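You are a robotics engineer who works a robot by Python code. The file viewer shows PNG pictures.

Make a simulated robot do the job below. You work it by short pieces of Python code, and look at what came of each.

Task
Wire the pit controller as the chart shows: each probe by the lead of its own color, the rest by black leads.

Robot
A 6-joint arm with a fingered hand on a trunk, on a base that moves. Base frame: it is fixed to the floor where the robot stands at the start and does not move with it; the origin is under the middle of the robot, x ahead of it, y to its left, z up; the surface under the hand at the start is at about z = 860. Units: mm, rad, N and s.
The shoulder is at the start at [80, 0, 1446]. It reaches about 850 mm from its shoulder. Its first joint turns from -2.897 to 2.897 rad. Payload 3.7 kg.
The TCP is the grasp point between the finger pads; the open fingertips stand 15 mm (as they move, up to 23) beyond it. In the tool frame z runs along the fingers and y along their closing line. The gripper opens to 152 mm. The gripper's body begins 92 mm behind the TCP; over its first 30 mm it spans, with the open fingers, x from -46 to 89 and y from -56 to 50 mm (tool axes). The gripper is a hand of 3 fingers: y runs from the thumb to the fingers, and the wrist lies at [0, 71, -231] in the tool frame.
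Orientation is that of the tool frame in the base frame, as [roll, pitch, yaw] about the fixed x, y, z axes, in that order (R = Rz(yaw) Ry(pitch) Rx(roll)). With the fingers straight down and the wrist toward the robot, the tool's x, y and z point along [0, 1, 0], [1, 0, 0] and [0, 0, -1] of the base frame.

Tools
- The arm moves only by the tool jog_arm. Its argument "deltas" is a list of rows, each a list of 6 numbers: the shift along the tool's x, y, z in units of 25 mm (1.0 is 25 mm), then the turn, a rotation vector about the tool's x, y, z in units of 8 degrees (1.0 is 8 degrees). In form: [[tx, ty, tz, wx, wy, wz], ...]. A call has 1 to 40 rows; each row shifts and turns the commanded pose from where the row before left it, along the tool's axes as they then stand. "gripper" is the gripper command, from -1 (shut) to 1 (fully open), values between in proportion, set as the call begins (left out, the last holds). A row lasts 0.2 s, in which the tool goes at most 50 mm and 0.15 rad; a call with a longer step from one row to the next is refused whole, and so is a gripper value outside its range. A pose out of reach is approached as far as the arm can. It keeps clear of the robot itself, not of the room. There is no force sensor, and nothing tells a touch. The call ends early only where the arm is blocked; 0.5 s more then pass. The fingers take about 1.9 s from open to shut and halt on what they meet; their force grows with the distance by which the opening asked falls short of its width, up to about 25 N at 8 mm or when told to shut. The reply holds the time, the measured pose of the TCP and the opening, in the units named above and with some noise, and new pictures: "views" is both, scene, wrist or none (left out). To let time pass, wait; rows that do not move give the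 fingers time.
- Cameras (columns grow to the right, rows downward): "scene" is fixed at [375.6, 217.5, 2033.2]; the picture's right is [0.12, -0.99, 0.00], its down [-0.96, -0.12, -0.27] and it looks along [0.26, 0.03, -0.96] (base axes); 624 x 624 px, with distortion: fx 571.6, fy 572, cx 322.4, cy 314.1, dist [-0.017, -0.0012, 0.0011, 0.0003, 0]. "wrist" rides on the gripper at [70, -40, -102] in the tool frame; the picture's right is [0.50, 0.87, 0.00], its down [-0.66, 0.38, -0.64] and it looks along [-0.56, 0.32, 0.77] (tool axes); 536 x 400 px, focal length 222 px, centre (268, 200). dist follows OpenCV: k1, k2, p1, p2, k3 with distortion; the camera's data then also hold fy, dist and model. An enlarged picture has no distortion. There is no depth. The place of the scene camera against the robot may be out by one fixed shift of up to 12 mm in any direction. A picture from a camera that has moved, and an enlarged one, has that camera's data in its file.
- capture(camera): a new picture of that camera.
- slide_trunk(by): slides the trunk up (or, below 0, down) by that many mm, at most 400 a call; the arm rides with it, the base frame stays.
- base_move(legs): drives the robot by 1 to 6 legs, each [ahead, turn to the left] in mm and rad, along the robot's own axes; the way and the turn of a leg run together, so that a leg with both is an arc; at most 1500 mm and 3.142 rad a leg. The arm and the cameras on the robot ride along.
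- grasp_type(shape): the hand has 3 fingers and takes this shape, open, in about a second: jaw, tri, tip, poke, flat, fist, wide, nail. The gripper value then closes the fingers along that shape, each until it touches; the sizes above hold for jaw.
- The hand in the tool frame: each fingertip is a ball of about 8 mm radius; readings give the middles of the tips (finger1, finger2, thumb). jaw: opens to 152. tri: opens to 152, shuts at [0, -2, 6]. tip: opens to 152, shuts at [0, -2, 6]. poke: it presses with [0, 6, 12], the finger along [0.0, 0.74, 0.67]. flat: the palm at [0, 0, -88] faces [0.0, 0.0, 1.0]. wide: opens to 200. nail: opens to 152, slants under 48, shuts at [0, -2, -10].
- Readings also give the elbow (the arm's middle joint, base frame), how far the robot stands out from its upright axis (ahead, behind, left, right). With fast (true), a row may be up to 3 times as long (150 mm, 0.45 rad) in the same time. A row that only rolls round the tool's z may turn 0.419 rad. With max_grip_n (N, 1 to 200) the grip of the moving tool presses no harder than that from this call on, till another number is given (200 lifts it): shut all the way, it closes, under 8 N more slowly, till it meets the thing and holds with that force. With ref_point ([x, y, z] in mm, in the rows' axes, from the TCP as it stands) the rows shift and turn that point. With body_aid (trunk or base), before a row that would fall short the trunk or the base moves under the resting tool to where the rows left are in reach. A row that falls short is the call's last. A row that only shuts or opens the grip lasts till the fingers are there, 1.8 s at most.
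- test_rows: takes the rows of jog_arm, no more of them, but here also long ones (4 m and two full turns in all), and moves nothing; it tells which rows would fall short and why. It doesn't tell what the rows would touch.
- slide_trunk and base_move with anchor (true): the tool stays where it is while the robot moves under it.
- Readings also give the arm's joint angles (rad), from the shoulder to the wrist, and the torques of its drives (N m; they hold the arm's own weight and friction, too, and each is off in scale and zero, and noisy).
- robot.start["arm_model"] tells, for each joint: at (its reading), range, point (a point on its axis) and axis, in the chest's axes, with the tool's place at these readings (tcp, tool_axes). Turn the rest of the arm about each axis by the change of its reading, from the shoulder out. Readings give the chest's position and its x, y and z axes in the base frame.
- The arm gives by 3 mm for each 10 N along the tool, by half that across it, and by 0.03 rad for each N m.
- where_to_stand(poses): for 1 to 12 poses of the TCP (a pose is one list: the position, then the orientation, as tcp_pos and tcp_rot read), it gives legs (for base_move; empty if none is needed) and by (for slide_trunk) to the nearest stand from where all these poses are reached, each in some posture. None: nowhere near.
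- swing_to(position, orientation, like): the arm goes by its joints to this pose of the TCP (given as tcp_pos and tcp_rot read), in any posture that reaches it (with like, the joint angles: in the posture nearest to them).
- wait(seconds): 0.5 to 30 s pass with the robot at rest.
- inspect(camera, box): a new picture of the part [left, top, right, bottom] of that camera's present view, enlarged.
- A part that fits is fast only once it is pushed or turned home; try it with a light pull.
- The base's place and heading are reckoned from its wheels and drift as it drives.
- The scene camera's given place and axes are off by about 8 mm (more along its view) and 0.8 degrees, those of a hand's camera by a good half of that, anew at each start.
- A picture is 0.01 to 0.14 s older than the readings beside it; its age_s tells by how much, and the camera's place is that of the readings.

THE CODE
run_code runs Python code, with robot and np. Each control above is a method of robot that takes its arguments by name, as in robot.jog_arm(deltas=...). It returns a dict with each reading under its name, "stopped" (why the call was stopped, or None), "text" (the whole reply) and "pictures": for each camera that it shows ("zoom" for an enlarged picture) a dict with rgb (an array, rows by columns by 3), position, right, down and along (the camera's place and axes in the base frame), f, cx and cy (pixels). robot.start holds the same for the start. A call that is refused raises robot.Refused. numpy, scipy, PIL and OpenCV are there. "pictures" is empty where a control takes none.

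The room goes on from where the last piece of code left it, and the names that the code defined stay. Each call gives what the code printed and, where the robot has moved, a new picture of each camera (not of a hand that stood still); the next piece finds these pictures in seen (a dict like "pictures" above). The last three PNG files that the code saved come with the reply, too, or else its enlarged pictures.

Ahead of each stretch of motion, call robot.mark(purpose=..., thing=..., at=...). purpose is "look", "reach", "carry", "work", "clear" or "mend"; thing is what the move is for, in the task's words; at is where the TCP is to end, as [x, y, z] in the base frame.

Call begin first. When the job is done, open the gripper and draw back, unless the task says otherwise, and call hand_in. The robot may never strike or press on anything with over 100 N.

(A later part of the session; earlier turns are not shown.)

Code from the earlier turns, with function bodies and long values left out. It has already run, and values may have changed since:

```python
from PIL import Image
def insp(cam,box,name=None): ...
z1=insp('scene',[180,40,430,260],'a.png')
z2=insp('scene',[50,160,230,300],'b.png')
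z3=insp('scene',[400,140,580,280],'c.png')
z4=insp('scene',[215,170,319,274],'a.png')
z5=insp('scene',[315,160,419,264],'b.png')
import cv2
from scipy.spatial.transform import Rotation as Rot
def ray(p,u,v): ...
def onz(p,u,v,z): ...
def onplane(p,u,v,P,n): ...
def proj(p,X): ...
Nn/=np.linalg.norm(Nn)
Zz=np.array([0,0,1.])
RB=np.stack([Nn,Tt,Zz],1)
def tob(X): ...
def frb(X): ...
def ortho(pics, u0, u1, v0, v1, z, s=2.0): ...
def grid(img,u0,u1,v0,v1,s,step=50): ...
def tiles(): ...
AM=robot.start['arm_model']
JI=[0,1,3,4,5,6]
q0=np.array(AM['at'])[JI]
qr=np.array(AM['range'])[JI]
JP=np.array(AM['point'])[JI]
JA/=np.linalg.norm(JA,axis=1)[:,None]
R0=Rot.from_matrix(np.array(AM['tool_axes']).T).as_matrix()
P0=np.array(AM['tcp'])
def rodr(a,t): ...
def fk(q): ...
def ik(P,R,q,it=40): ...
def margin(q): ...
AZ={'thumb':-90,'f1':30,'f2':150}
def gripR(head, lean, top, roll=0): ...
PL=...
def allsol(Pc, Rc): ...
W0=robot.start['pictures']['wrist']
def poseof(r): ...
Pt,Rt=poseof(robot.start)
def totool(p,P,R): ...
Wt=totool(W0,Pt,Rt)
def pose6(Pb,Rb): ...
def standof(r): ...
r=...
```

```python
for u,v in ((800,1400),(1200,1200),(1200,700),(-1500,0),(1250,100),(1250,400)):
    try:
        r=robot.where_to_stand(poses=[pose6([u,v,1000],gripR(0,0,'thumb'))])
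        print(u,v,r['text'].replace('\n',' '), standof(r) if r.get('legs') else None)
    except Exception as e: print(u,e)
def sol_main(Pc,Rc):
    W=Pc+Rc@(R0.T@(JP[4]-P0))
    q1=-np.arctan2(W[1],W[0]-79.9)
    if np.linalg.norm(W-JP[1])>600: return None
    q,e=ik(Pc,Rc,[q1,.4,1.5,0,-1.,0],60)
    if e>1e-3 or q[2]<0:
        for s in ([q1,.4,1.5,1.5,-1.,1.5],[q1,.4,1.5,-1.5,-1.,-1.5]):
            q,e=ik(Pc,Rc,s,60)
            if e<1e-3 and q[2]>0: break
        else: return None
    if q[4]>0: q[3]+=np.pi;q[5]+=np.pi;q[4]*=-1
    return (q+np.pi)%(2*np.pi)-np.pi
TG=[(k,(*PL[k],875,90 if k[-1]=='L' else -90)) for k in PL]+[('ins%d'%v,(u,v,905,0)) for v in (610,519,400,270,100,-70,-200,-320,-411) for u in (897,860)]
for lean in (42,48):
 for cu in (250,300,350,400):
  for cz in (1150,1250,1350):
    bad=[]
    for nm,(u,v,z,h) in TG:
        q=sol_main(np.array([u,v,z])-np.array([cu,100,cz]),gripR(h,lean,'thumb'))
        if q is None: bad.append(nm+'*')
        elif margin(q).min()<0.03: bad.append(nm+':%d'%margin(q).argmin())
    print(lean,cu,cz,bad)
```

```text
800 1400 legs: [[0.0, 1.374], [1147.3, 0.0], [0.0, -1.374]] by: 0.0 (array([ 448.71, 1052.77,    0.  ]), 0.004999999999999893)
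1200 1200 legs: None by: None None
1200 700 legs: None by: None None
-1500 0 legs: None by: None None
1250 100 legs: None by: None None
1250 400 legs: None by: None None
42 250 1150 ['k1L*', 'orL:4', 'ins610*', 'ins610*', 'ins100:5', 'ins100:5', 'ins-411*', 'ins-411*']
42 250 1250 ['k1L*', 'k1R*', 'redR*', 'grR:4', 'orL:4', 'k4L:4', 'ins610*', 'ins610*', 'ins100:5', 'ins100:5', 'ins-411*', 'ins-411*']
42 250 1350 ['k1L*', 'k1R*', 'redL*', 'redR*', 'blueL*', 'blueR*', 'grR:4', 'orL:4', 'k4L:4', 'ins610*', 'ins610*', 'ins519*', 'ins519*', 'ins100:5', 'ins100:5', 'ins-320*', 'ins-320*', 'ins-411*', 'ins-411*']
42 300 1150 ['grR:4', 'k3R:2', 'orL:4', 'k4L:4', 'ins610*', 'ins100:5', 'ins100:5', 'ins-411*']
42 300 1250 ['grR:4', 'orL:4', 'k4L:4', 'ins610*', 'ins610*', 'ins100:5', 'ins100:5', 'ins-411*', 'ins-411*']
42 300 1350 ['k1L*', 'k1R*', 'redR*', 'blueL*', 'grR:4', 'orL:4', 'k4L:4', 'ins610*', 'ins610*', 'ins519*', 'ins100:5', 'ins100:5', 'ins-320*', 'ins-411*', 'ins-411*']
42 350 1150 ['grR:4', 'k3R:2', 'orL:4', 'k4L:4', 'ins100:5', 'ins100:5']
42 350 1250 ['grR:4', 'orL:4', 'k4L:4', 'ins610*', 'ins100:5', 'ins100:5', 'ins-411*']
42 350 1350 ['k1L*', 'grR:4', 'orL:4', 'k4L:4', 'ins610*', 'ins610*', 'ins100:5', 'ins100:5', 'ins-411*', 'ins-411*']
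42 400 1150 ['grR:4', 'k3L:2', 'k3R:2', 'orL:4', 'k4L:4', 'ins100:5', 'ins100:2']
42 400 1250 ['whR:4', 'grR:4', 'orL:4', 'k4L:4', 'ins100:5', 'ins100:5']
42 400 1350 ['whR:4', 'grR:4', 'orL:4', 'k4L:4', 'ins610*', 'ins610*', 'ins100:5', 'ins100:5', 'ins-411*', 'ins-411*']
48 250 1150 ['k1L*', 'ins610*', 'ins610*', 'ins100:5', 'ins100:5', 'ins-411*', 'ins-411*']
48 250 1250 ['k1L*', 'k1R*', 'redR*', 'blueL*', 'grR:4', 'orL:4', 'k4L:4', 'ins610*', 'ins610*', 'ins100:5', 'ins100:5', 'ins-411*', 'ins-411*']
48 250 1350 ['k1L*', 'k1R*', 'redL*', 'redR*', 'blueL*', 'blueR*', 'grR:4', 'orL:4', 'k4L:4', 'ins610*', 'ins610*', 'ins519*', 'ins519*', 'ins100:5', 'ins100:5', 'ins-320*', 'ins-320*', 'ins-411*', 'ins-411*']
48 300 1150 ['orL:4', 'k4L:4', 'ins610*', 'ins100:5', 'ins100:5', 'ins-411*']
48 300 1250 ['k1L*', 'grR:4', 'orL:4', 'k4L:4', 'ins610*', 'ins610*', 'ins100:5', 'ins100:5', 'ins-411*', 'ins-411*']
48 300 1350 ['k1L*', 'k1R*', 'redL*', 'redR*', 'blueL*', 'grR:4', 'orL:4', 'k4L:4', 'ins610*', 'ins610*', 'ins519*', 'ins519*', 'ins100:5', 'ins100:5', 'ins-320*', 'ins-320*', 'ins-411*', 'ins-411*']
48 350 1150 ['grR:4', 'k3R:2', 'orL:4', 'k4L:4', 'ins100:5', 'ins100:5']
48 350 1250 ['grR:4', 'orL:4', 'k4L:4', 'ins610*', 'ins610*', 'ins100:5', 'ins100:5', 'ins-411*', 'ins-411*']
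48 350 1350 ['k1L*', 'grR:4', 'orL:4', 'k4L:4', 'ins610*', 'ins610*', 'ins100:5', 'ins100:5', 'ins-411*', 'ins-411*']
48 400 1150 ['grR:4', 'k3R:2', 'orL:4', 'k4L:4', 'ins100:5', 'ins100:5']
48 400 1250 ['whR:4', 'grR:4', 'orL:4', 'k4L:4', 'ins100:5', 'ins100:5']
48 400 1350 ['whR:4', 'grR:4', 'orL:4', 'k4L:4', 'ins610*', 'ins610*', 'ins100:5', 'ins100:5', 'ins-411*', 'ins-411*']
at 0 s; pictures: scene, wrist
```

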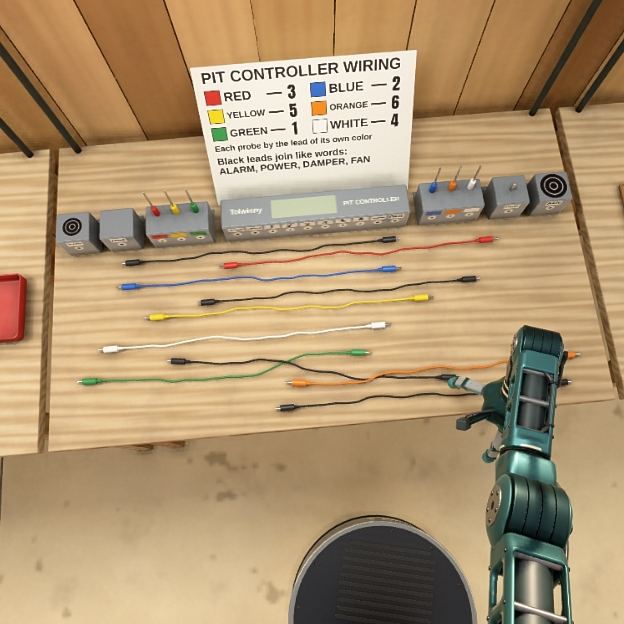

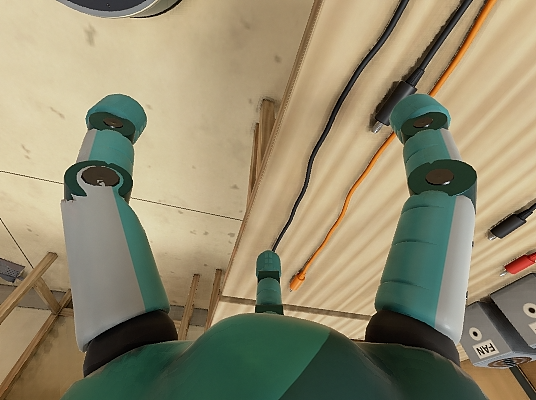

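```python
WT=R0.T@(JP[4]-P0)
# planar data at q=0
_,Rz0,ptz,axz=fk(np.zeros(6))
SH=np.array([79.9,0,0.1])
e0=ptz[2]-SH; f0=ptz[4]-ptz[2]
L1=np.hypot(e0[0],e0[2]);L2=np.hypot(f0[0],f0[2])
a1=np.arctan2(e0[2],e0[0]);a2=np.arctan2(f0[2],f0[0])
print(ptz,axz,L1,L2,a1,a2)
def aik(Pc,Rc):
    W=Pc+Rc@WT-SH; D=np.hypot(W[0],W[1]); d=np.hypot(D,W[2])
    if d>L1+L2-1 or d<120: return []
    q1=-np.arctan2(W[1],W[0]); b=np.arctan2(W[2],D)
    g=np.arccos((L1**2+d*d-L2**2)/(2*L1*d)); k=np.pi-np.arccos((L1**2+L2**2-d*d)/(2*L1*L2))
    q2=b-g-a1; q3=k-(a2-a1)
    Ra=rodr(axz[0],q1)@rodr(axz[1],q2)@rodr(axz[2],q3)
    M=Ra.T@Rc@Rz0.T
    B=np.stack([axz[4]*0+np.cross(axz[4],axz[3]),axz[4],axz[3]],1)
    E=Rot.from_matrix(B.T@M@B).as_euler('ZYZ')
    w=lambda x:(x+np.pi)%(2*np.pi)-np.pi
    return [np.array([q1,q2,q3,w(E[0]+np.pi),-E[1],w(E[2]+np.pi)]),np.array([q1,q2,q3,E[0],E[1],E[2]])]
print(aik(P0,R0),q0)
SK={'bALARM':610,'bPOWER':519,'bred':432,'byel':391.5,'bgr':351,'cALARM':270,'cPOWER':232,'c1':194.5,'c2':157,'c3':119,'c4':81,'c5':43,'c6':5,'cDAMPER':-32.5,'cFAN':-70,'bblue':-150,'bor':-191,'bwh':-232,'bDAMPER':-319,'bFAN':-411}
def okq(q,sh):
    if margin(q).min()<0.06 or abs(q[4])<0.22: return False
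    _,_,pts,_=fk(q); el=pts[2]-SH+sh
    return not(el[0]>430 and el[2]<945)
def feas(Pb,Rb,sh):
    return [q for q in aik(Pb-sh+SH,Rb) if okq(q,sh)]
JOBS=[('k1L','bALARM',60),('redL','bred',80),('k1R','cALARM',-60),('redR','c3',-80),('blueR','bblue',-90),('blueL','c2',90),('k2R','bDAMPER',-90),('k2L','cDAMPER',90),('yelL','byel',90),('yelR','c5',-90),('whR','bwh',-90),('whL','c4',90),('grL','bgr',90),('grR','c1',-90),('k3L','bPOWER',90),('k3R','cPOWER',-90),('orL','c6',90),('orR','bor',-90),('k4R','bFAN',-90),('k4L','cFAN',90)]
def jobok(j,sh,lean=48):
    out=[]
    for top in ('thumb','f1'):
        A=feas(np.array([*PL[j[0]],878.]),gripR(j[2],lean,top),sh)
        B=feas(np.array([900,SK[j[1]],908.]),gripR(0,lean,top),sh)
        for a in A:
            for b in B:
                if abs(a[3]-b[3])<2.2 and abs(a[5]-b[5])<2.2:
                    out.append(top[0]+('x' if a[4]*b[4]<0 else ''))
    return out
res=[]
for su in (330,380,430,480,530):
  for sv in (-50,0,50,100,150,200,250):
    for sz in (1250,1300,1350,1400):
        o=[jobok(j,np.array([su,sv,sz],float)) for j in JOBS]
        res.append((sum(bool(x) for x in o),su,sv,sz,o))
res.sort(key=lambda r:-r[0])
print([j[0] for j in JOBS])
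for r in res[:25]: print(r[:4],' '.join('/'.join(x) or '-' for x in r[4]))
```

```text
[[  79.9     0.     98.3 ]
 [  79.9     0.      0.1 ]
 [ 115.      0.01 -341.31]
 [  79.98    0.   -424.97]
 [  79.99    0.09 -602.93]
 [  79.98    0.09 -672.91]] [[ 0.  0. -1.]
 [-0. -1.  0.]
 [-0. -1. -0.]
 [ 0.  0. -1.]
 [-0. -1. -0.]
 [ 0.  0. -1.]] 343.2057981296713 263.95572479510975 -1.4683434302065248 -1.7038421268872725
[array([ 0.15,  0.87,  0.45, -0.11, -2.01, -0.16]), array([0.15, 0.87, 0.45, 3.03, 2.01, 2.98])] [ 0.15  0.87  0.45 -0.11 -2.01 -0.16]
['k1L', 'redL', 'k1R', 'redR', 'blueR', 'blueL', 'k2R', 'k2L', 'yelL', 'yelR', 'whR', 'whL', 'grL', 'grR', 'k3L', 'k3R', 'orL', 'orR', 'k4R', 'k4L']
(15, 380, 0, 1300) - f t/f t/f tx/f - tx/f t f t/f - tx/tx/f tx/tx/f f - t/f - tx/f tx t
(15, 380, 200, 1300) tx/f tx t/t/f f tx/f t - t tx tx/f - t tx f tx t/f - tx - -
(15, 380, 200, 1350) f tx t/t/f f tx t - t tx tx/f - t tx f tx f - tx - -
(15, 430, 250, 1300) tx tx t/f tx/tx f t - t tx tx - t tx tx/f tx f - tx - -
(14, 330, 50, 1300) - tx t/f t/f tx/f - tx t tx/f f - - tx/tx/f f - t/f t tx/tx/f - t
(14, 330, 150, 1300) - tx t/f f tx/f - - t tx tx/f tx t tx t/f tx t/f - tx/tx - -
(14, 330, 200, 1300) f tx t/t/f - tx t - t tx tx/f - t tx f tx t/f - tx/tx - -
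(14, 380, 100, 1300) - tx t/f f tx/f tx - t tx tx/f tx f tx/tx/f f - t/f - tx/tx/f - -
(14, 380, 150, 1300) f tx t/f f tx/f - - t tx tx/f - t tx/tx f tx t/f - tx/tx/f - -
(14, 380, 150, 1350) f tx t/f f tx/f - - t tx tx/f - t/f tx/tx/f f tx t/f - tx/tx - -
(14, 430, -50, 1350) - f t/f t/f f - tx/f f f f - tx/tx tx - - f tx tx/f tx/f -
(14, 430, 0, 1350) - f t/f t/f f - f t f t/f - tx/tx/f tx/f - - f - tx/tx/f tx t
(14, 430, 150, 1350) f tx t/f f tx/f f - t tx tx/f - t/f tx/tx/f f - t/f - tx/f - -
(14, 430, 200, 1300) tx/f tx t/t/f tx/tx/f f t - t tx tx - t tx/tx f - t/f - tx/f - -
(14, 430, 200, 1350) tx/f tx t/t/f tx/tx/f f t - t tx tx/f - t tx/tx/f f - f - tx - -
(14, 480, 200, 1350) tx/f tx t/t/f tx/tx/f f t - t tx tx/f - t tx/tx/f f - t/t/f - tx/f - -
(13, 330, 0, 1300) - - t/f t/f f - tx t/f tx t/f - tx/tx tx/tx f - t/f - tx/f - t
(13, 330, 100, 1300) - tx t/f f tx/f - - t tx tx/f tx f tx/tx/f f - t/f - tx/tx/f - -
(13, 380, -50, 1300) - f t/f t/f f - tx/f - - f - tx/tx tx f - f tx tx/f tx/f -
(13, 380, 50, 1300) - - t/f t/f tx/f tx tx t tx f - tx/f tx/tx/f f - t/f - tx/tx/f - -
(13, 380, 50, 1350) - f t/f t/f tx/f - tx t tx/f f - f tx/tx/f f - t/f - tx/tx/f - -
(13, 380, 100, 1350) - tx/f t/f f tx/f - - t tx/f tx/f tx f tx/tx/f f - t/f - tx/tx/f - -
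(13, 430, 50, 1300) - - t/f t/f tx tx f t - f - tx/f tx/f f - t - tx/tx tx -
(13, 430, 150, 1400) f tx t/f f tx - - t tx tx/f - t/f tx/tx/f f - t/f - tx/f - -
(13, 430, 250, 1350) tx/f tx f f - t - t tx tx/f - t tx tx/f tx f - - - -
at 0 s; pictures: none, as the robot has not moved
```

```python
from scipy.spatial.transform import Slerp
from scipy.interpolate import PchipInterpolator
LAST=robot.start
def rd(n=6):
    # averaged reading at rest, bench axes
    rs=[robot.capture(camera='wrist') for _ in range(n)]
    return rs
r=robot.capture(camera='wrist'); print([k for k in r]); print(r['text'])
def cur(r=None):
    r=r or LAST
    P,R=poseof(r); return tob(P),RB.T@R
def rows_of(poses):
    rows=[]
    for (P,R),(P2,R2) in zip(poses[:-1],poses[1:]):
        rows.append([float(x) for x in np.r_[R.T@(P2-P)/25,Rot.from_matrix(R.T@R2).as_rotvec()/np.radians(8)]])
    return rows
def dense(way,n=200):
    # smooth curve through waypoints (P,R)
    Ps=np.array([w[0] for w in way],float); Rs=Rot.from_matrix(np.array([w[1] for w in way]))
    d=np.maximum(np.linalg.norm(np.diff(Ps,axis=0),axis=1),[300*(Rs[i].inv()*Rs[i+1]).magnitude() for i in range(len(way)-1)])+1e-6
    s=np.r_[0,np.cumsum(d)]; ss=np.linspace(0,s[-1],n)
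    P=PchipInterpolator(s,Ps)(ss) if len(way)>2 else Ps[0]+(Ps[1]-Ps[0])*(ss/s[-1])[:,None]
    ref=Rs[len(way)//2]; rv=(ref.inv()*Rs).as_rotvec()
    V=PchipInterpolator(s,rv)(ss) if len(way)>2 else rv[0]+(rv[1]-rv[0])*(ss/s[-1])[:,None]
    return P,ref*Rot.from_rotvec(V)
def timed(P,R,vmax=40,wmax=0.13,v0=6,v1=6,acc=10):
    d=np.maximum(np.linalg.norm(np.diff(P,axis=0),axis=1),(R[:-1].inv()*R[1:]).magnitude()*vmax/wmax)+1e-9
    s=np.r_[0,np.cumsum(d)]
    v=np.minimum(vmax,np.minimum(np.sqrt(v0**2+2*acc*s),np.sqrt(v1**2+2*acc*(s[-1]-s))))
    t=np.r_[0,np.cumsum(d/(0.5*(v[1:]+v[:-1])))]
    n=max(1,int(np.ceil(t[-1]))); tt=np.linspace(0,t[-1],n+1)
    sl=Slerp(t,R)
    return [(np.array([np.interp(x,t,P[:,k]) for k in range(3)]),sl(min(x,t[-1])).as_matrix()) for x in tt]
def plan(way,start=None,**kw):
    return timed(*dense([start or cur()]+list(way)),**kw)
def chest(r=None):
    r=r or LAST
    h=r['robot x, y, heading'][2]
    return tob(r['chest position']),RB.T@rodr(Zz,h)
def track(poses,ch=None,q=None):
    C,Rc=ch or chest(); q=np.array(LAST['joint angles'])[JI] if q is None else q
    Q=[]
    for P,R in poses:
        s=aik(Rc.T@(P-C),Rc.T@R)
        if not s: Q.append(np.full(6,np.nan)); continue
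        q=min(s,key=lambda x:np.abs(x-q).sum()); Q.append(q)
    return np.array(Q)
# arm pose for the drive, as it will stand at the left stand with the trunk 146 lower
Cw=np.array([310,200,1300.]); Pw=np.array([835,470,985.]); Rw=gripR(60,48,'f1')
C,Rc=chest()
goal=(C+Rc@(Pw-Cw),Rc@Rw)
print(goal[0], aik(Pw-Cw,Rw))
P,R=cur()
ps=plan([goal])
Q=track(ps);print(len(ps));print(Q[::2])
print(robot.test_rows(deltas=rows_of(ps))['text'])
```

```text
['stopped', 'text', 'taken', 'pictures']
taken
[ 568.86  155.63 1130.2 ] [array([-0.26,  0.56,  1.68,  0.91, -2.19,  0.57]), array([-0.26,  0.56,  1.68, -2.23,  2.19, -2.57])]
15
[[ 0.16  0.85  0.49 -0.11 -2.03 -0.16]
 [ 0.13  0.75  0.76 -0.05 -2.18 -0.16]
 [ 0.08  0.65  1.08  0.12 -2.35 -0.08]
 [ 0.02  0.6   1.32  0.36 -2.43  0.1 ]
 [-0.06  0.57  1.48  0.61 -2.42  0.3 ]
 [-0.14  0.56  1.6   0.79 -2.35  0.46]
 [-0.22  0.56  1.66  0.89 -2.25  0.55]
 [-0.26  0.56  1.68  0.91 -2.19  0.57]]
would fall short: row 1, 2, 3, 4, 5, 6, 7, 8, 9, 10, 11, 12 (row 1: joint 5 at its end (1 is at the shoulder); short by 8.0 mm and 0.017 rad; no clear posture reaches the last pose from here; it does with the tool turned by [0.192, -0.157, -0.052] rad about the base axes; with body_aid the robot looks for a place from which the rows are in reach)
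fingertips at the last pose, as now bent (base frame): [[554.0, 325.0, 1189.0], [576.0, 215.0, 1095.0], [449.0, 287.0, 1095.0]]
at 0 s; pictures: scene, wrist
```

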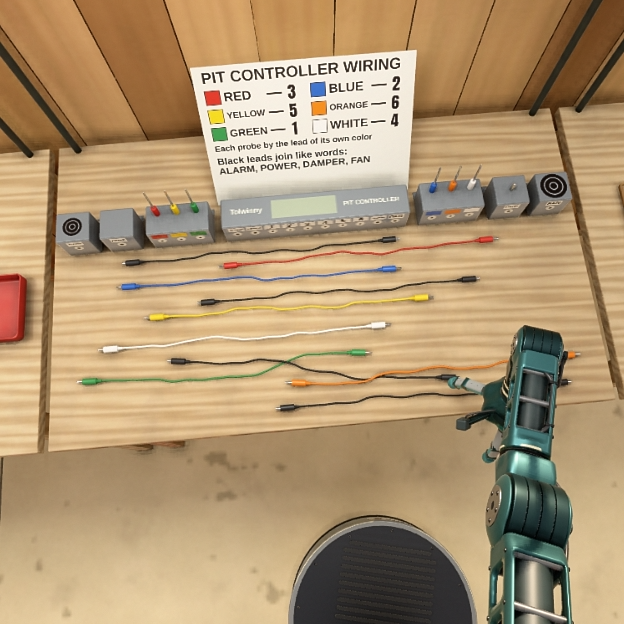

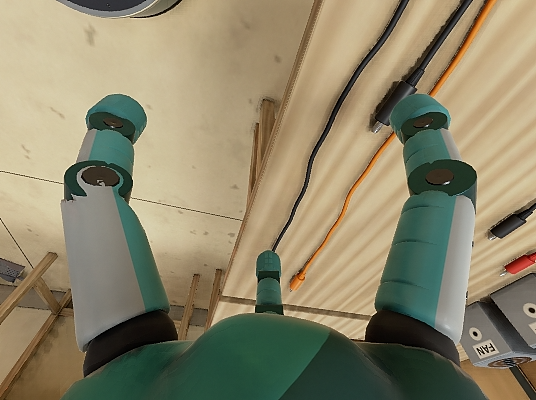

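```python
for sv in (150,200):
  for cz in (1330,1360,1390):
    Cw=np.array([320,sv,cz],float)
    print(sv,cz)
    for nm,Pb,Rb in [('pick',[887,500,878],gripR(60,48,'f1')),('pre',[860,480,925],gripR(60,48,'f1')),('pre45',[850,470,935],gripR(45,48,'f1')),('mid',[860,560,920],gripR(30,48,'f1')),('ins',[900,610,908],gripR(0,48,'f1')),('redL',[861,288,878],gripR(80,48,'thumb')),('bred',[900,432,908],gripR(0,48,'thumb'))]:
        s=aik(np.array(Pb)-Cw,Rb); print('   ',nm,s[0] if s else None)
for nm,p,q in [('red',z2,(373,260)),('yel',z2,(438,254)),('gr',z2,(504,249)),('bl',z3,(110,247)),('or',z3,(176,242)),('wh',z3,(242,236)),('damp',z3,(385,241)),('ctrl back',z4,(35,183)),('ctrl back',z5,(546,149))]:
    print(nm,tob(onz(p,*q,936)))
print('chart foot',tob(onz(z5,556,177,860)),tob(onz(z4,21,213,860)))
for uu in (1000,1020,1040): print([tob(onplane(z1,*q,frb([uu,0,0]),Nn)) for q in [(26,105),(590,63),(97,450),(567,410)]])
print(tob(onplane(z2,326,185,frb([950,0,0]),Nn)))
```

```text
150 1330
    pick [-0.39  0.68  0.92  0.72 -1.65  0.17]
    pre [-0.37  0.56  1.32  0.76 -1.87  0.35]
    pre45 [-0.42  0.43  1.59  0.72 -1.78  0.66]
    mid [-0.66  0.52  1.37  0.53 -1.4   0.97]
    ins [-0.85  0.8   0.79  0.13 -0.88  1.59]
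    redL [ 0.18  0.42  1.08  1.54 -1.57  1.5 ]
    bred [-0.79  0.3   1.39 -1.41 -0.8  -1.77]
150 1360
    pick [-0.39  0.71  0.75  0.72 -1.55  0.08]
    pre [-0.37  0.55  1.22  0.74 -1.79  0.28]
    pre45 [-0.42  0.41  1.51  0.71 -1.7   0.6 ]
    mid [-0.66  0.51  1.28  0.55 -1.31  0.91]
    ins [-0.85  0.84  0.6   0.16 -0.73  1.56]
    redL [ 0.18  0.46  0.9   1.54 -1.57  1.36]
    bred [-0.79  0.31  1.26 -1.52 -0.79 -1.6 ]
150 1390
    pick [-0.39  0.79  0.46  0.73 -1.39 -0.06]
    pre [-0.37  0.55  1.11  0.72 -1.71  0.2 ]
    pre45 [-0.42  0.39  1.42  0.7  -1.62  0.53]
    mid [-0.66  0.51  1.17  0.57 -1.21  0.85]
    ins None
    redL [ 0.18  0.53  0.65  1.54 -1.56  1.18]
    bred [-0.79  0.33  1.11 -1.65 -0.79 -1.42]
200 1330
    pick [-0.29  0.61  1.05  0.72 -1.76  0.14]
    pre [-0.27  0.51  1.41  0.77 -1.97  0.31]
    pre45 [-0.3   0.38  1.67  0.76 -1.87  0.61]
    mid [-0.57  0.43  1.52  0.57 -1.5   0.93]
    ins [-0.78  0.64  1.11  0.17 -1.05  1.54]
    redL [ 0.29  0.47  1.    1.52 -1.68  1.46]
    bred [-0.69  0.2   1.54 -1.33 -0.71 -1.86]
200 1360
    pick [-0.29  0.62  0.92  0.71 -1.67  0.06]
    pre [-0.27  0.5   1.32  0.75 -1.89  0.23]
    pre45 [-0.3   0.35  1.59  0.74 -1.8   0.54]
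    mid [-0.57  0.42  1.43  0.58 -1.41  0.87]
    ins [-0.78  0.64  0.99  0.18 -0.93  1.51]
    redL [ 0.29  0.51  0.81  1.51 -1.68  1.31]
    bred [-0.69  0.2   1.42 -1.46 -0.69 -1.69]
200 1390
    pick [-0.29  0.66  0.73  0.71 -1.55 -0.04]
    pre [-0.27  0.49  1.21  0.73 -1.81  0.15]
    pre45 [-0.3   0.34  1.5   0.73 -1.72  0.47]
    mid [-0.57  0.41  1.33  0.59 -1.32  0.81]
    ins [-0.78  0.66  0.84  0.21 -0.8   1.48]
    redL [ 0.29  0.62  0.47  1.48 -1.66  1.08]
    bred [-0.69  0.21  1.29 -1.6  -0.69 -1.5 ]
red [961.94 431.15 936.  ]
yel [962.33 391.63 936.  ]
gr [961.99 351.46 936.  ]
bl [ 963.88 -150.01  936.  ]
or [ 963.54 -190.99  936.  ]
wh [ 963.88 -232.13  936.  ]
damp [ 952.48 -319.33  936.  ]
ctrl back [982.17 297.16 936.  ]
ctrl back [982.77 -97.23 936.  ]
chart foot [1010.25 -115.47  860.  ] [1009.69  314.26  860.  ]
[array([1000.  ,  274.62, 1325.42]), array([1000.  ,  -60.2 , 1324.11]), array([1000. ,  310.8,  881.7]), array([1000.  , -110.25,  883.42])]
[array([1020.  ,  279.42, 1301.3 ]), array([1020.  ,  -66.81, 1299.95]), array([1020.  ,  316.83,  842.47]), array([1020.  , -118.56,  844.25])]
[array([1040.  ,  284.23, 1277.19]), array([1040.  ,  -73.41, 1275.79]), array([1040.  ,  322.86,  803.24]), array([1040.  , -126.88,  805.08])]
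[ 950.    424.07 1054.57]
at 0 s; pictures: none, as the robot has not moved
```

```python
def jpath(qs,n=120,P_end=None,R_end=None):
    # Cartesian samples of a joint path from the present pose; model error blended out
    C,Rc=chest(); qs=np.array(qs)
    d=np.r_[0,np.cumsum(np.linalg.norm(np.diff(qs,axis=0),axis=1))]
    ss=np.linspace(0,d[-1],n); Q=PchipInterpolator(d,qs)(ss)
    F=[fk(q)[:2] for q in Q]
    P=np.array([C+Rc@f[0] for f in F]); R=Rot.from_matrix(np.array([Rc@f[1] for f in F]))
    P0_,R0_=cur(); w=np.linspace(1,0,n)
    P=P+w[:,None]*(P0_-P[0]); R=Rot.from_rotvec(w[:,None]*(Rot.from_matrix(R0_)*R[0].inv()).as_rotvec())*R
    return P,R
def qnow(): return np.array(LAST['joint angles'])[JI]
def gval(op): return float(np.clip(-1+2*op/152,-1,1))
def show(r):
    P,R=cur(r)
    print('t',r['clock'],'P',P,'open',r['opening'],'tips',r['fingertips'],'q',r['joint angles'],'stopped',r['stopped'])
def go(ps,**kw):
    global LAST
    rows=rows_of(ps)
    for i in range(0,len(rows),40):
        LAST=robot.jog_arm(deltas=rows[i:i+40],**kw)
        if LAST['stopped']: print(LAST['text']); break
    show(LAST); return LAST
Cw=np.array([320,190,1360.])
qg=aik(np.array([845,465,935.])-Cw,gripR(45,48,'f1'))[0]
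ps=timed(*jpath([qnow(),qg]))
print(len(ps),np.array([p[0] for p in ps]).T)
t=robot.test_rows(deltas=rows_of(ps))['text'];print(t)
if 'fall short' not in t:
    robot.mark(purpose='reach',thing='left plug of the rearmost black lead',at=[float(x) for x in frb(ps[-1][0])])
    go(ps,gripper=gval(32))
    print(LAST['text'])
```

```text
15 [[ 501.18  508.21  520.95  538.42  558.65  576.37  589.92  598.97  603.34  603.08  598.35  589.98  581.16  574.05  569.87]
 [-189.89 -183.01 -169.59 -148.72 -119.67  -87.09  -53.    -18.07   17.05   51.7    85.31  115.88  138.27  152.89  160.55]
 [ 923.1   921.64  919.51  917.8   918.13  921.55  927.98  937.15  948.76  962.42  977.75  993.57 1006.37 1015.34 1020.25]]
every row is in reach
fingertips at the last pose, as now bent (base frame): [[567.0, 320.0, 1078.0], [560.0, 209.0, 984.0], [456.0, 311.0, 985.0]]
t 3.3 P [ 571.52  161.99 1020.2 ] open 31.2 tips [[21.4, 12.2, 6.2], [-21.5, 11.5, 5.5], [0.5, -24.3, 6.4]] q [-0.328, 0.347, 0.0, 1.602, 0.735, -1.787, 0.552] stopped None
clock: 3.3
tcp_pos: [524.7, 278.5, 1020.2]
tcp_rot: [2.635, -0.696, 1.503]
opening: 31.2
shape: jaw
fingertips: [[21.4, 12.2, 6.2], [-21.5, 11.5, 5.5], [0.5, -24.3, 6.4]]
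joint angles: [-0.328, 0.347, 0.0, 1.602, 0.735, -1.787, 0.552]
joint torques: [-0.18, 11.42, -0.04, 4.62, 0.82, 0.29, -0.25]
elbow: [222.9, 49.3, 1134.9]
joints allow a turn about the tool's z of: [2.269, -3.491]
trunk travel left (down, up): [-807.0, 33.0]
robot x, y, heading: [-1.3, -2.7, 0.005]
stands out: [554.0, 268.0, 309.0, 304.0]
chest position: [-0.4, -0.7, 1445.2]
chest axes: [[1.0, 0.0, 0.0001], [0.0, 1.0, -0.0001], [-0.0001, 0.0001, 1.0]]
at 3 s; pictures: scene, wrist
```

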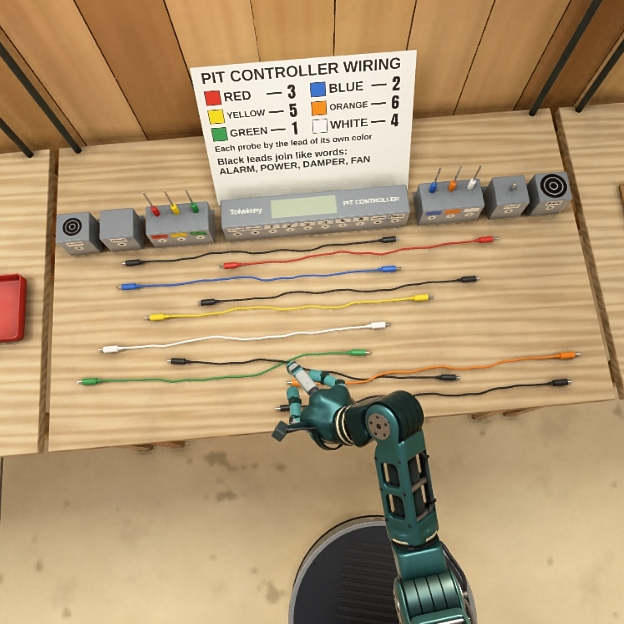

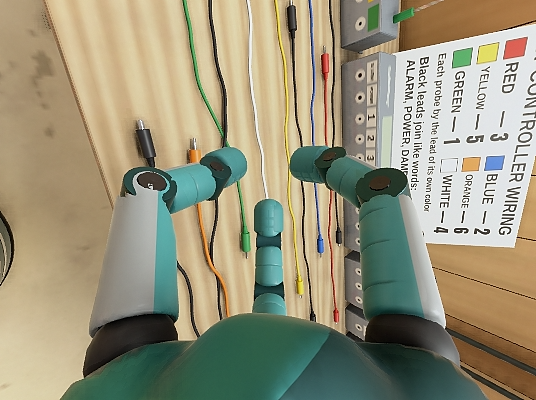

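```python
VIEWS=[]
def wview(boxes=()):
    p=robot.capture(camera='wrist')['pictures']['wrist']
    v=dict(r=LAST,full=p,z=[insp('wrist',list(b)) for b in boxes]); VIEWS.append(v); return v
v=wview([(110,120,270,240),(270,120,430,240),(200,170,340,320)])
Pt,Rt=poseof(LAST)
for i,nm in enumerate('abc'): Image.fromarray(v['z'][i]['rgb']).save(nm+'.png')
for p in [v['full']]+v['z']:
    w=totool(p,Pt,Rt); print(w['position'],w['along']*100,w['right']*100,p['f'],p['cx'],p['cy'])
Wt=totool(v['full'],Pt,Rt)
for nm,q,x in [('dist',(216,166),8.5),('mid',(150,182),10)]:
    print(nm,onplane(Wt,*q,np.array([x,0,0]),np.array([1.,0,0])))
for tp in LAST['fingertips']: print(tp,proj(Wt,tp))
```

```text
[  69.73  -41.27 -102.46] [-55.73  32.19  76.53] [50.   86.61 -0.02] 222.5 268.0 200.0
[  69.73  -41.27 -102.46] [-55.73  32.19  76.53] [50.   86.61 -0.02] 741.8 528.0 266.7
[  69.73  -41.27 -102.46] [-55.73  32.19  76.53] [50.   86.61 -0.02] 741.8 -5.3 266.7
[  69.73  -41.27 -102.46] [-55.73  32.19  76.53] [50.   86.61 -0.02] 593.4 262.7 80.0
dist [  8.5  -34.74 -10.15]
mid [ 10.   -54.35 -38.96]
[21.4, 12.2, 6.2] [306.66 169.53]
[-21.5, 11.5, 5.5] [268.09 216.55]
[0.5, -24.3, 6.4] [233.16 169.13]
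at 3 s; pictures: a.png, b.png, c.png
```

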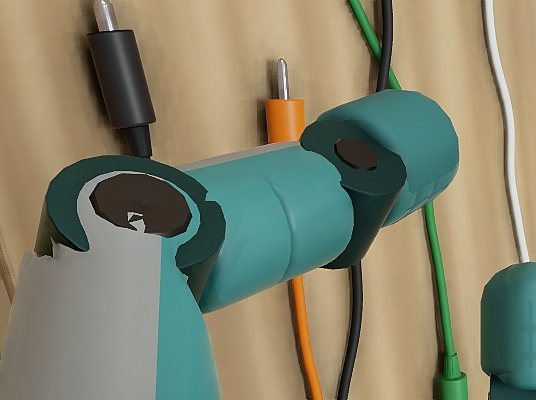

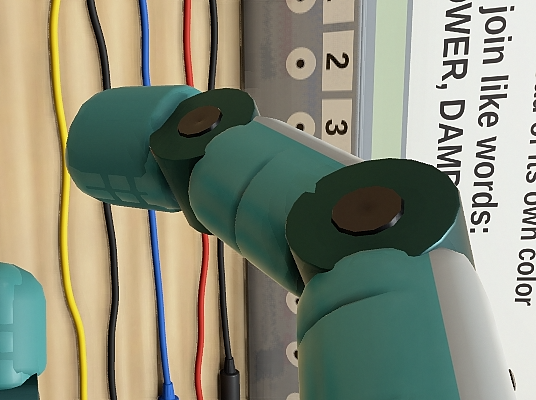

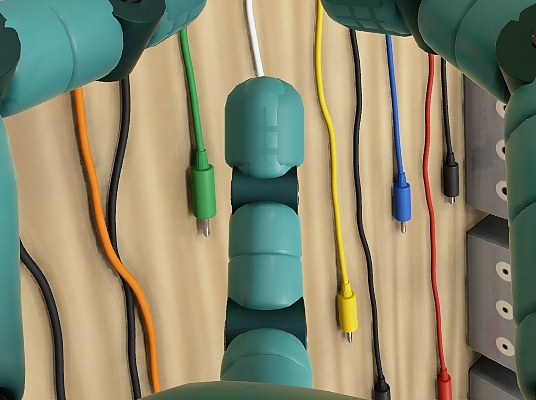

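```python
def chest(r=None):
    r=r or LAST
    return tob(r['chest position']),RB.T@Rot.from_matrix(np.array(r['chest axes']).T).as_matrix()
tgt=frb([320,190,0]); a=float(np.arctan2(tgt[1],tgt[0])); d=float(np.hypot(*tgt[:2])); hb=float(np.arctan2(Nn[1],Nn[0]))
print(a,d,hb)
robot.mark(purpose='reach',thing='left plug of the rearmost black lead',at=[float(x) for x in frb([845,465,1020])])
LAST=robot.base_move(legs=[[0,a],[d,0],[0,hb-a]])
print(LAST['text']); show(LAST); print(chest())
```

```text
0.7475820210739871 372.15588131856794 0.2117707831135234
clock: 9.4
tcp_pos: [735.2, 633.2, 1019.3]
tcp_rot: [2.632, -0.695, 1.716]
opening: 31.2
shape: jaw
fingertips: [[20.9, 11.6, 6.9], [-21.5, 11.5, 5.5], [0.5, -24.3, 6.4]]
joint angles: [-0.326, 0.347, 0.0, 1.602, 0.735, -1.789, 0.55]
joint torques: [-0.23, 10.89, -0.09, 5.2, 0.67, 0.23, -0.22]
elbow: [486.4, 347.3, 1139.0]
trunk travel left (down, up): [-807.0, 33.0]
robot x, y, heading: [276.7, 250.2, 0.208]
stands out: [554.0, 268.0, 308.0, 304.0]
chest position: [279.9, 254.7, 1445.3]
chest axes: [[0.9783, 0.2072, -0.0001], [-0.2072, 0.9783, -0.0005], [0.0, 0.0005, 1.0]]
t 9.4 P [ 851.87  464.52 1019.3 ] open 31.2 tips [[20.9, 11.6, 6.9], [-21.5, 11.5, 5.5], [0.5, -24.3, 6.4]] q [-0.326, 0.347, 0.0, 1.602, 0.735, -1.789, 0.55] stopped None
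(array([ 327.18,  190.18, 1445.3 ]), array([[ 1.,  0.,  0.],
       [-0.,  1.,  0.],
       [-0., -0.,  1.]]))
at 9 s; pictures: scene, wrist
```

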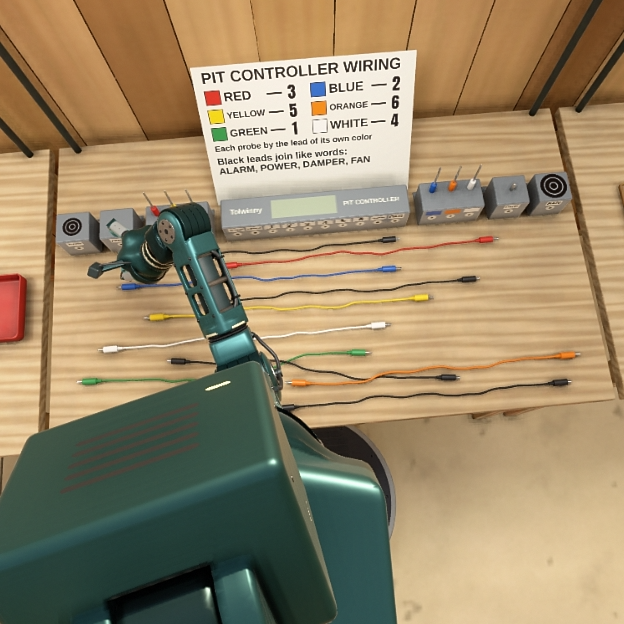

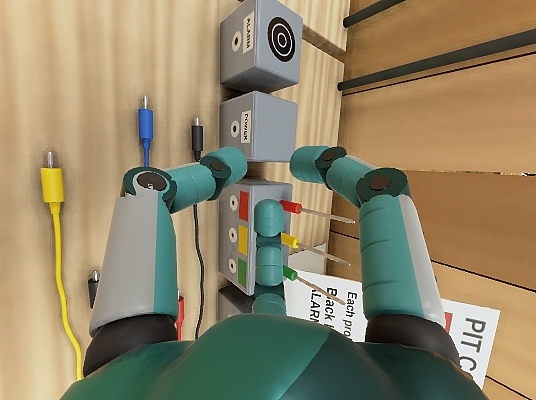

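```python
print(LAST['robot x, y, heading'])
for i in range(4):
    p=robot.capture(camera='wrist')['pictures']['wrist']; print(p['position'],p['along']*100,p['right']*100,p['age_s'])
Pt,Rt=poseof(LAST)
w=totool(p,Pt,Rt); print('in tool',w['position'],w['along']*100,w['right']*100)
C,Rc=chest(); f=fk(qnow()); Pf=frb(C+Rc@f[0]); Rf=RB@Rc@f[1]
print('fk',Pf,Pt,Rot.from_matrix(Rf.T@Rt).as_rotvec()*1000)
w=totool(p,Pf,Rf); print('in fk tool',w['position'],w['along']*100,w['right']*100)
v=wview([(180,15,300,105),(180,95,300,185),(180,185,300,285)])
for i,nm in enumerate('abc'): Image.fromarray(v['z'][i]['rgb']).save(nm+'.png')
for k in ('bALARM','bPOWER','bred','byel','bgr'): print(k,proj(p,frb([919.6,SK[k],897])))
print(proj(p,frb([887,505,866.5])))
```

```text
[276.7, 250.2, 0.208]
[ 650.5  631.2 1119. ] [ 66.04  -0.48 -75.08] [73.33 21.95 64.35] 0.03
[ 650.5  631.2 1119. ] [ 66.04  -0.48 -75.08] [73.33 21.95 64.35] 0.03
[ 650.5  631.2 1119. ] [ 66.04  -0.48 -75.08] [73.33 21.95 64.35] 0.03
[ 650.5  631.2 1119. ] [ 66.04  -0.48 -75.08] [73.33 21.95 64.35] 0.03
in tool [  71.74  -39.27 -102.13] [-55.78  31.98  76.57] [49.74 86.75  0.01]
fk [ 735.08  634.47 1019.27] [ 735.2  633.2 1019.3] [ 0.2   0.4  -3.44]
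in fk tool [  70.6   -39.14 -102.93] [-55.64  32.16  76.6 ] [50.04 86.58  0.01]
bALARM [250.02  47.59]
bPOWER [246.19 132.67]
bred [242.88 206.35]
byel [241.44 238.38]
bgr [240.05 269.1 ]
[208.05 142.86]
at 9 s; pictures: a.png, b.png, c.png
```

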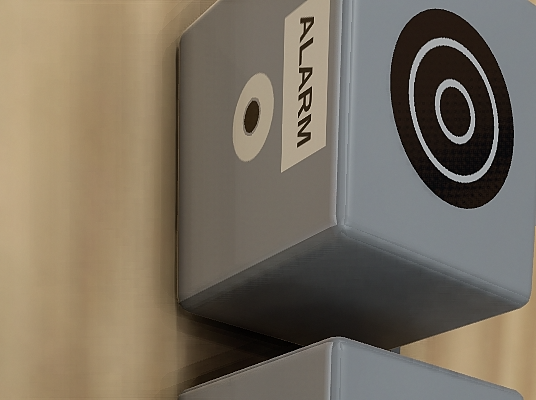

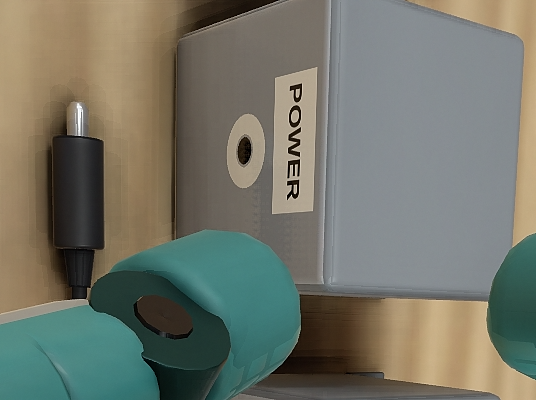

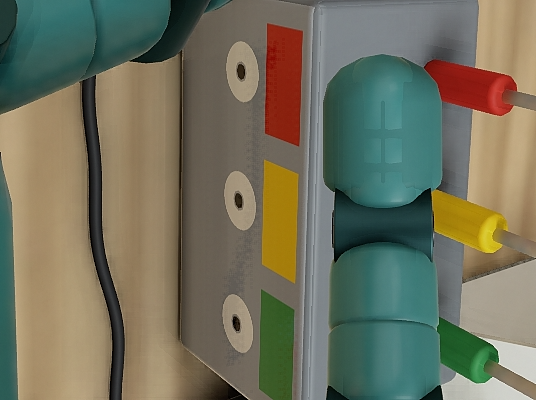

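```python
from scipy.optimize import least_squares
from scipy import ndimage as ndi
CAMP=np.array([70.0,-40.4,-102.3]); _al=np.array([-np.sin(np.radians(40))*np.cos(np.radians(30)),np.sin(np.radians(40))*0.5,np.cos(np.radians(40))]); _ri=np.array([0.5,np.sqrt(3)/2,0]); CAMR=np.stack([_ri,np.cross(_al,_ri),_al],1)
def toolpose(p):
    # tool pose (bench axes) from the hand camera's data
    Rg=Rot.from_matrix(np.stack([p['right'],p['down'],p['along']],1)).as_matrix()
    R=Rg@CAMR.T; P=np.array(p['position'])-R@CAMP
    return tob(P),RB.T@R
CAL=np.zeros(6)
def camb(p,cal=None):
    cal=CAL if cal is None else cal
    P,R=toolpose(p); Rc=R@CAMR@Rot.from_rotvec(cal[3:]/1000).as_matrix()
    return dict(p,position=P+R@(CAMP+cal[:3]),right=Rc[:,0],down=Rc[:,1],along=Rc[:,2])
def sample(p,X,gray=True):
    D=X-p['position']; zz=D@p['along']
    px=p['cx']+p['f']*(D@p['right'])/zz; py=p['cy']+p['f']*(D@p['down'])/zz
    im=p['rgb'].astype(np.float32)
    if gray: im=im.mean(2)
    return cv2.remap(im,(px-.5).astype(np.float32),(py-.5).astype(np.float32),cv2.INTER_LINEAR,borderValue=0)
def ringfit(p,X0,rr=9.5,verbose=False):
    # p: camera in bench axes; X0 on the face plane near the ring centre
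    c=np.array(X0,float); ang=np.linspace(0,2*np.pi,120,endpoint=False); E=np.stack([0*ang,np.cos(ang),np.sin(ang)],1)
    for it,w in enumerate((2.5,1.5,0.9)):
        rs=np.arange(rr-w,rr+w,0.05)
        G=sample(p,c+rs[None,:,None]*E[:,None,:])
        G=ndi.gaussian_filter1d(G,4,axis=1,order=1,mode='nearest')
        k=G.argmin(1); st=-G.min(1); pts=rs[k][:,None]*E[:,1:]
        ok=(st>0.35*np.percentile(st,70))&(k>1)&(k<len(rs)-2)
        s=least_squares(lambda x:np.linalg.norm(pts[ok]-x[:2],axis=1)-x[2],[0,0,rr],loss='cauchy',f_scale=0.12)
        c[1:]+=s.x[:2]; rr=s.x[2]
    inl=(np.abs(s.fun)<0.25).sum()
    return c,rr,inl
FU=919.6
OBS=[]
def addring(z,name,px=None,X0=None):
    c=camb(z)
    if X0 is None: X0=onplane(c,*px,np.array([FU,0,0]),np.array([1.,0,0]))
    X,rr,inl=ringfit(c,X0)
    q=proj(c,X); print(name,X,'r',round(rr,2),'inl',inl,q)
    OBS.append(dict(z={k:v for k,v in z.items() if k!='rgb'},name=name,px=q,ep=EPOCH)); return X
EPOCH=1
FU=910
for i,nm,px in [(0,'bALARM',(252,116)),(1,'bPOWER',(245,150)),(2,'bred',(242,72)),(2,'byel',(239,201)),(2,'bgr',(237,323))]:
    addring(v['z'][i],nm,px)
V1=v
print(toolpose(v['full'])[0])
robot.mark(purpose='reach',thing='left plug of the rearmost black lead',at=[float(x) for x in frb([852,465,935])])
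LAST=robot.slide_trunk(by=-85); show(LAST)
v=wview(); print(toolpose(v['full'])[0])
```

```text
bALARM [910.   617.09 884.13] r 9.64 inl 107 [252.71 117.73]
bPOWER [910.   522.44 887.68] r 9.39 inl 104 [245.44 151.27]
bred [910.   435.79 890.93] r 9.2 inl 104 [242.21  71.72]
byel [910.   395.89 892.45] r 9.08 inl 104 [239.87 200.6 ]
bgr [910.   356.55 893.91] r 9.0 inl 106 [237.53 323.45]
[ 852.82  465.47 1020.57]
t 11.0 P [852.47 465.42 936.1 ] open 31.2 tips [[20.9, 11.6, 6.9], [-21.5, 11.5, 5.5], [0.5, -24.3, 6.4]] q [-0.328, 0.347, 0.0, 1.606, 0.735, -1.791, 0.553] stopped None
[853.11 465.43 935.56]
at 11 s; pictures: scene, wrist
```

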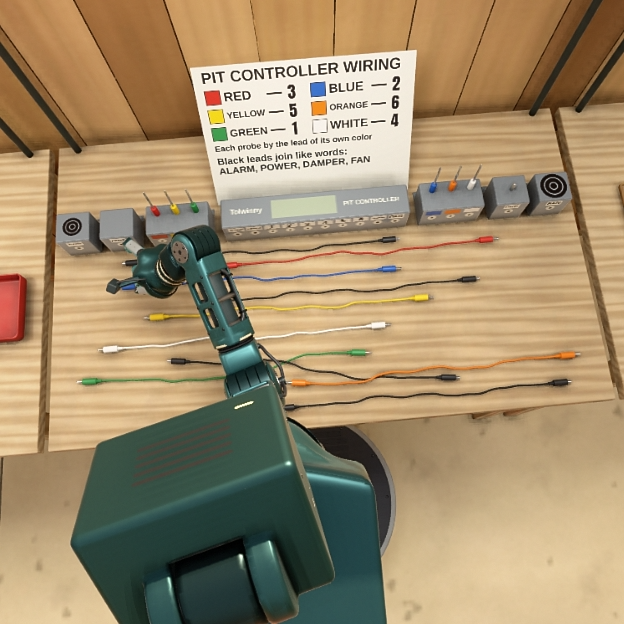

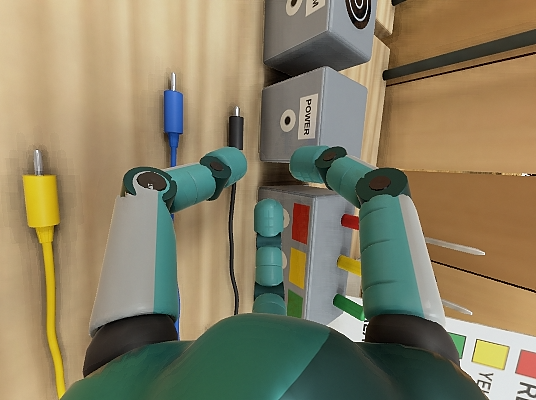

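```python
v=wview([(220,85,340,175),(230,0,350,90),(130,60,250,150)]); V2=v
for i,nm in enumerate('abc'): Image.fromarray(v['z'][i]['rgb']).save(nm+'.png')
```

```text
at 11 s; pictures: a.png, b.png, c.png
```

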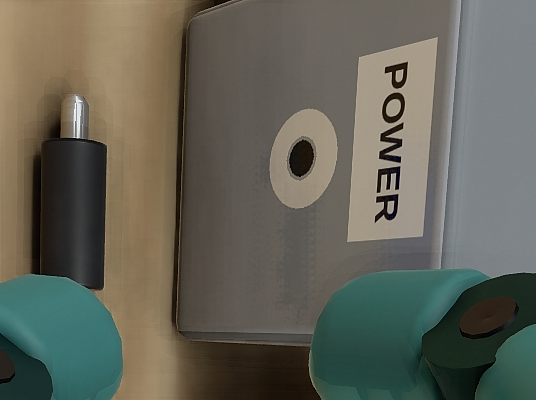

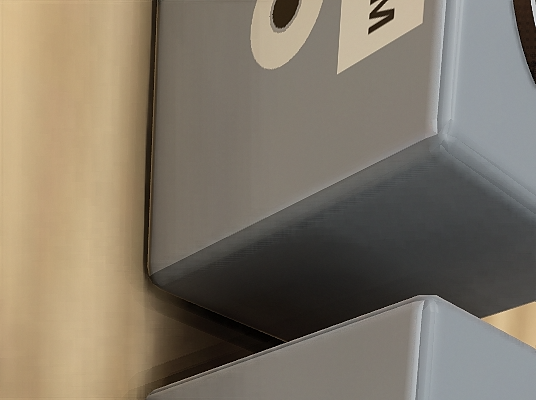

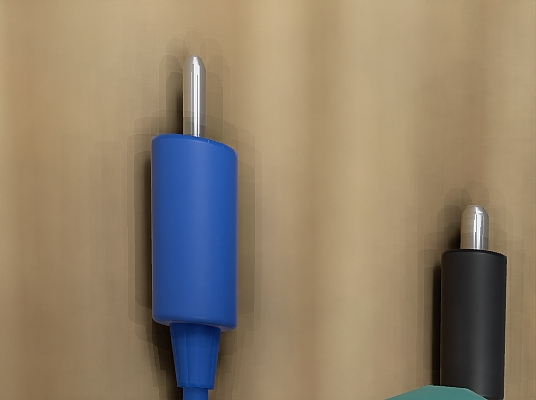

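```python
def tri(obs):
    A=np.zeros((3,3));b=np.zeros(3);rs=[]
    for c,px in obs:
        o,d=ray(c,*px);M=np.eye(3)-np.outer(d,d);A+=M;b+=M@o;rs.append((o,M))
    X=np.linalg.solve(A,b); return X,[round(float(np.linalg.norm(M@(X-o))),2) for o,M in rs]
addring(V2['z'][0],'bPOWER',(302,158)); addring(V2['z'][1],'bALARM',(285,11))
c1=[camb(z) for z in V1['z']];c2=[camb(z) for z in V2['z']]
for nm in ('bPOWER','bALARM'): print(nm,tri([(camb(o['z']),o['px']) for o in OBS if o['name']==nm]))
print('k1 tip',tri([(c1[1],(77,101)),(c2[0],(74,94))]))
print('label',tri([(c1[1],(274.5,76.5)),(c2[0],(358.5,56))]),tri([(c1[1],(317.5,67)),(c2[0],(437.5,37))]),tri([(c1[1],(272,214)),(c2[0],(347,242))]),tri([(c1[1],(314.5,212)),(c2[0],(423,237))]))
print('label A',tri([(c1[0],(281,173)),(c2[1],(337,74))]))
print('corner A',tri([(c1[0],(178,302)),(c2[1],(148,275))]))
print('blue tip',tri([(camb(V1['full']),(144.5,95.5)),(c2[2],(194,56))]))
print('yel tip',tri([(camb(V1['full']),(49.5,150)),(camb(V2['full']),(37,150))]))
```

```text
bPOWER [910.   521.64 889.51] r 9.33 inl 120 [302.24 159.1 ]
bALARM [910.   615.61 887.62] r 9.61 inl 64 [287.63   6.11]
bPOWER (array([907.45, 521.29, 892.02]), [0.38, 0.38])
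bALARM (array([905.94, 612.43, 891.47]), [0.52, 0.52])
k1 tip (array([876.97, 532.26, 857.86]), [0.45, 0.45])
label (array([907.02, 537.66, 904.96]), [0.47, 0.47]) (array([907.62, 537.55, 922.01]), [0.4, 0.4]) (array([907.81, 505.08, 905.02]), [0.35, 0.35]) (array([908.79, 505.03, 921.79]), [0.27, 0.27])
label A (array([906.28, 596.05, 904.47]), [0.48, 0.48])
corner A (array([907.33, 579.65, 853.  ]), [0.5, 0.5])
blue tip (array([822.42, 542.62, 861.25]), [0.77, 0.77])
yel tip (array([749.19, 483.5 , 825.31]), [0.83, 0.83])
at 11 s; pictures: none, as the robot has not moved
```

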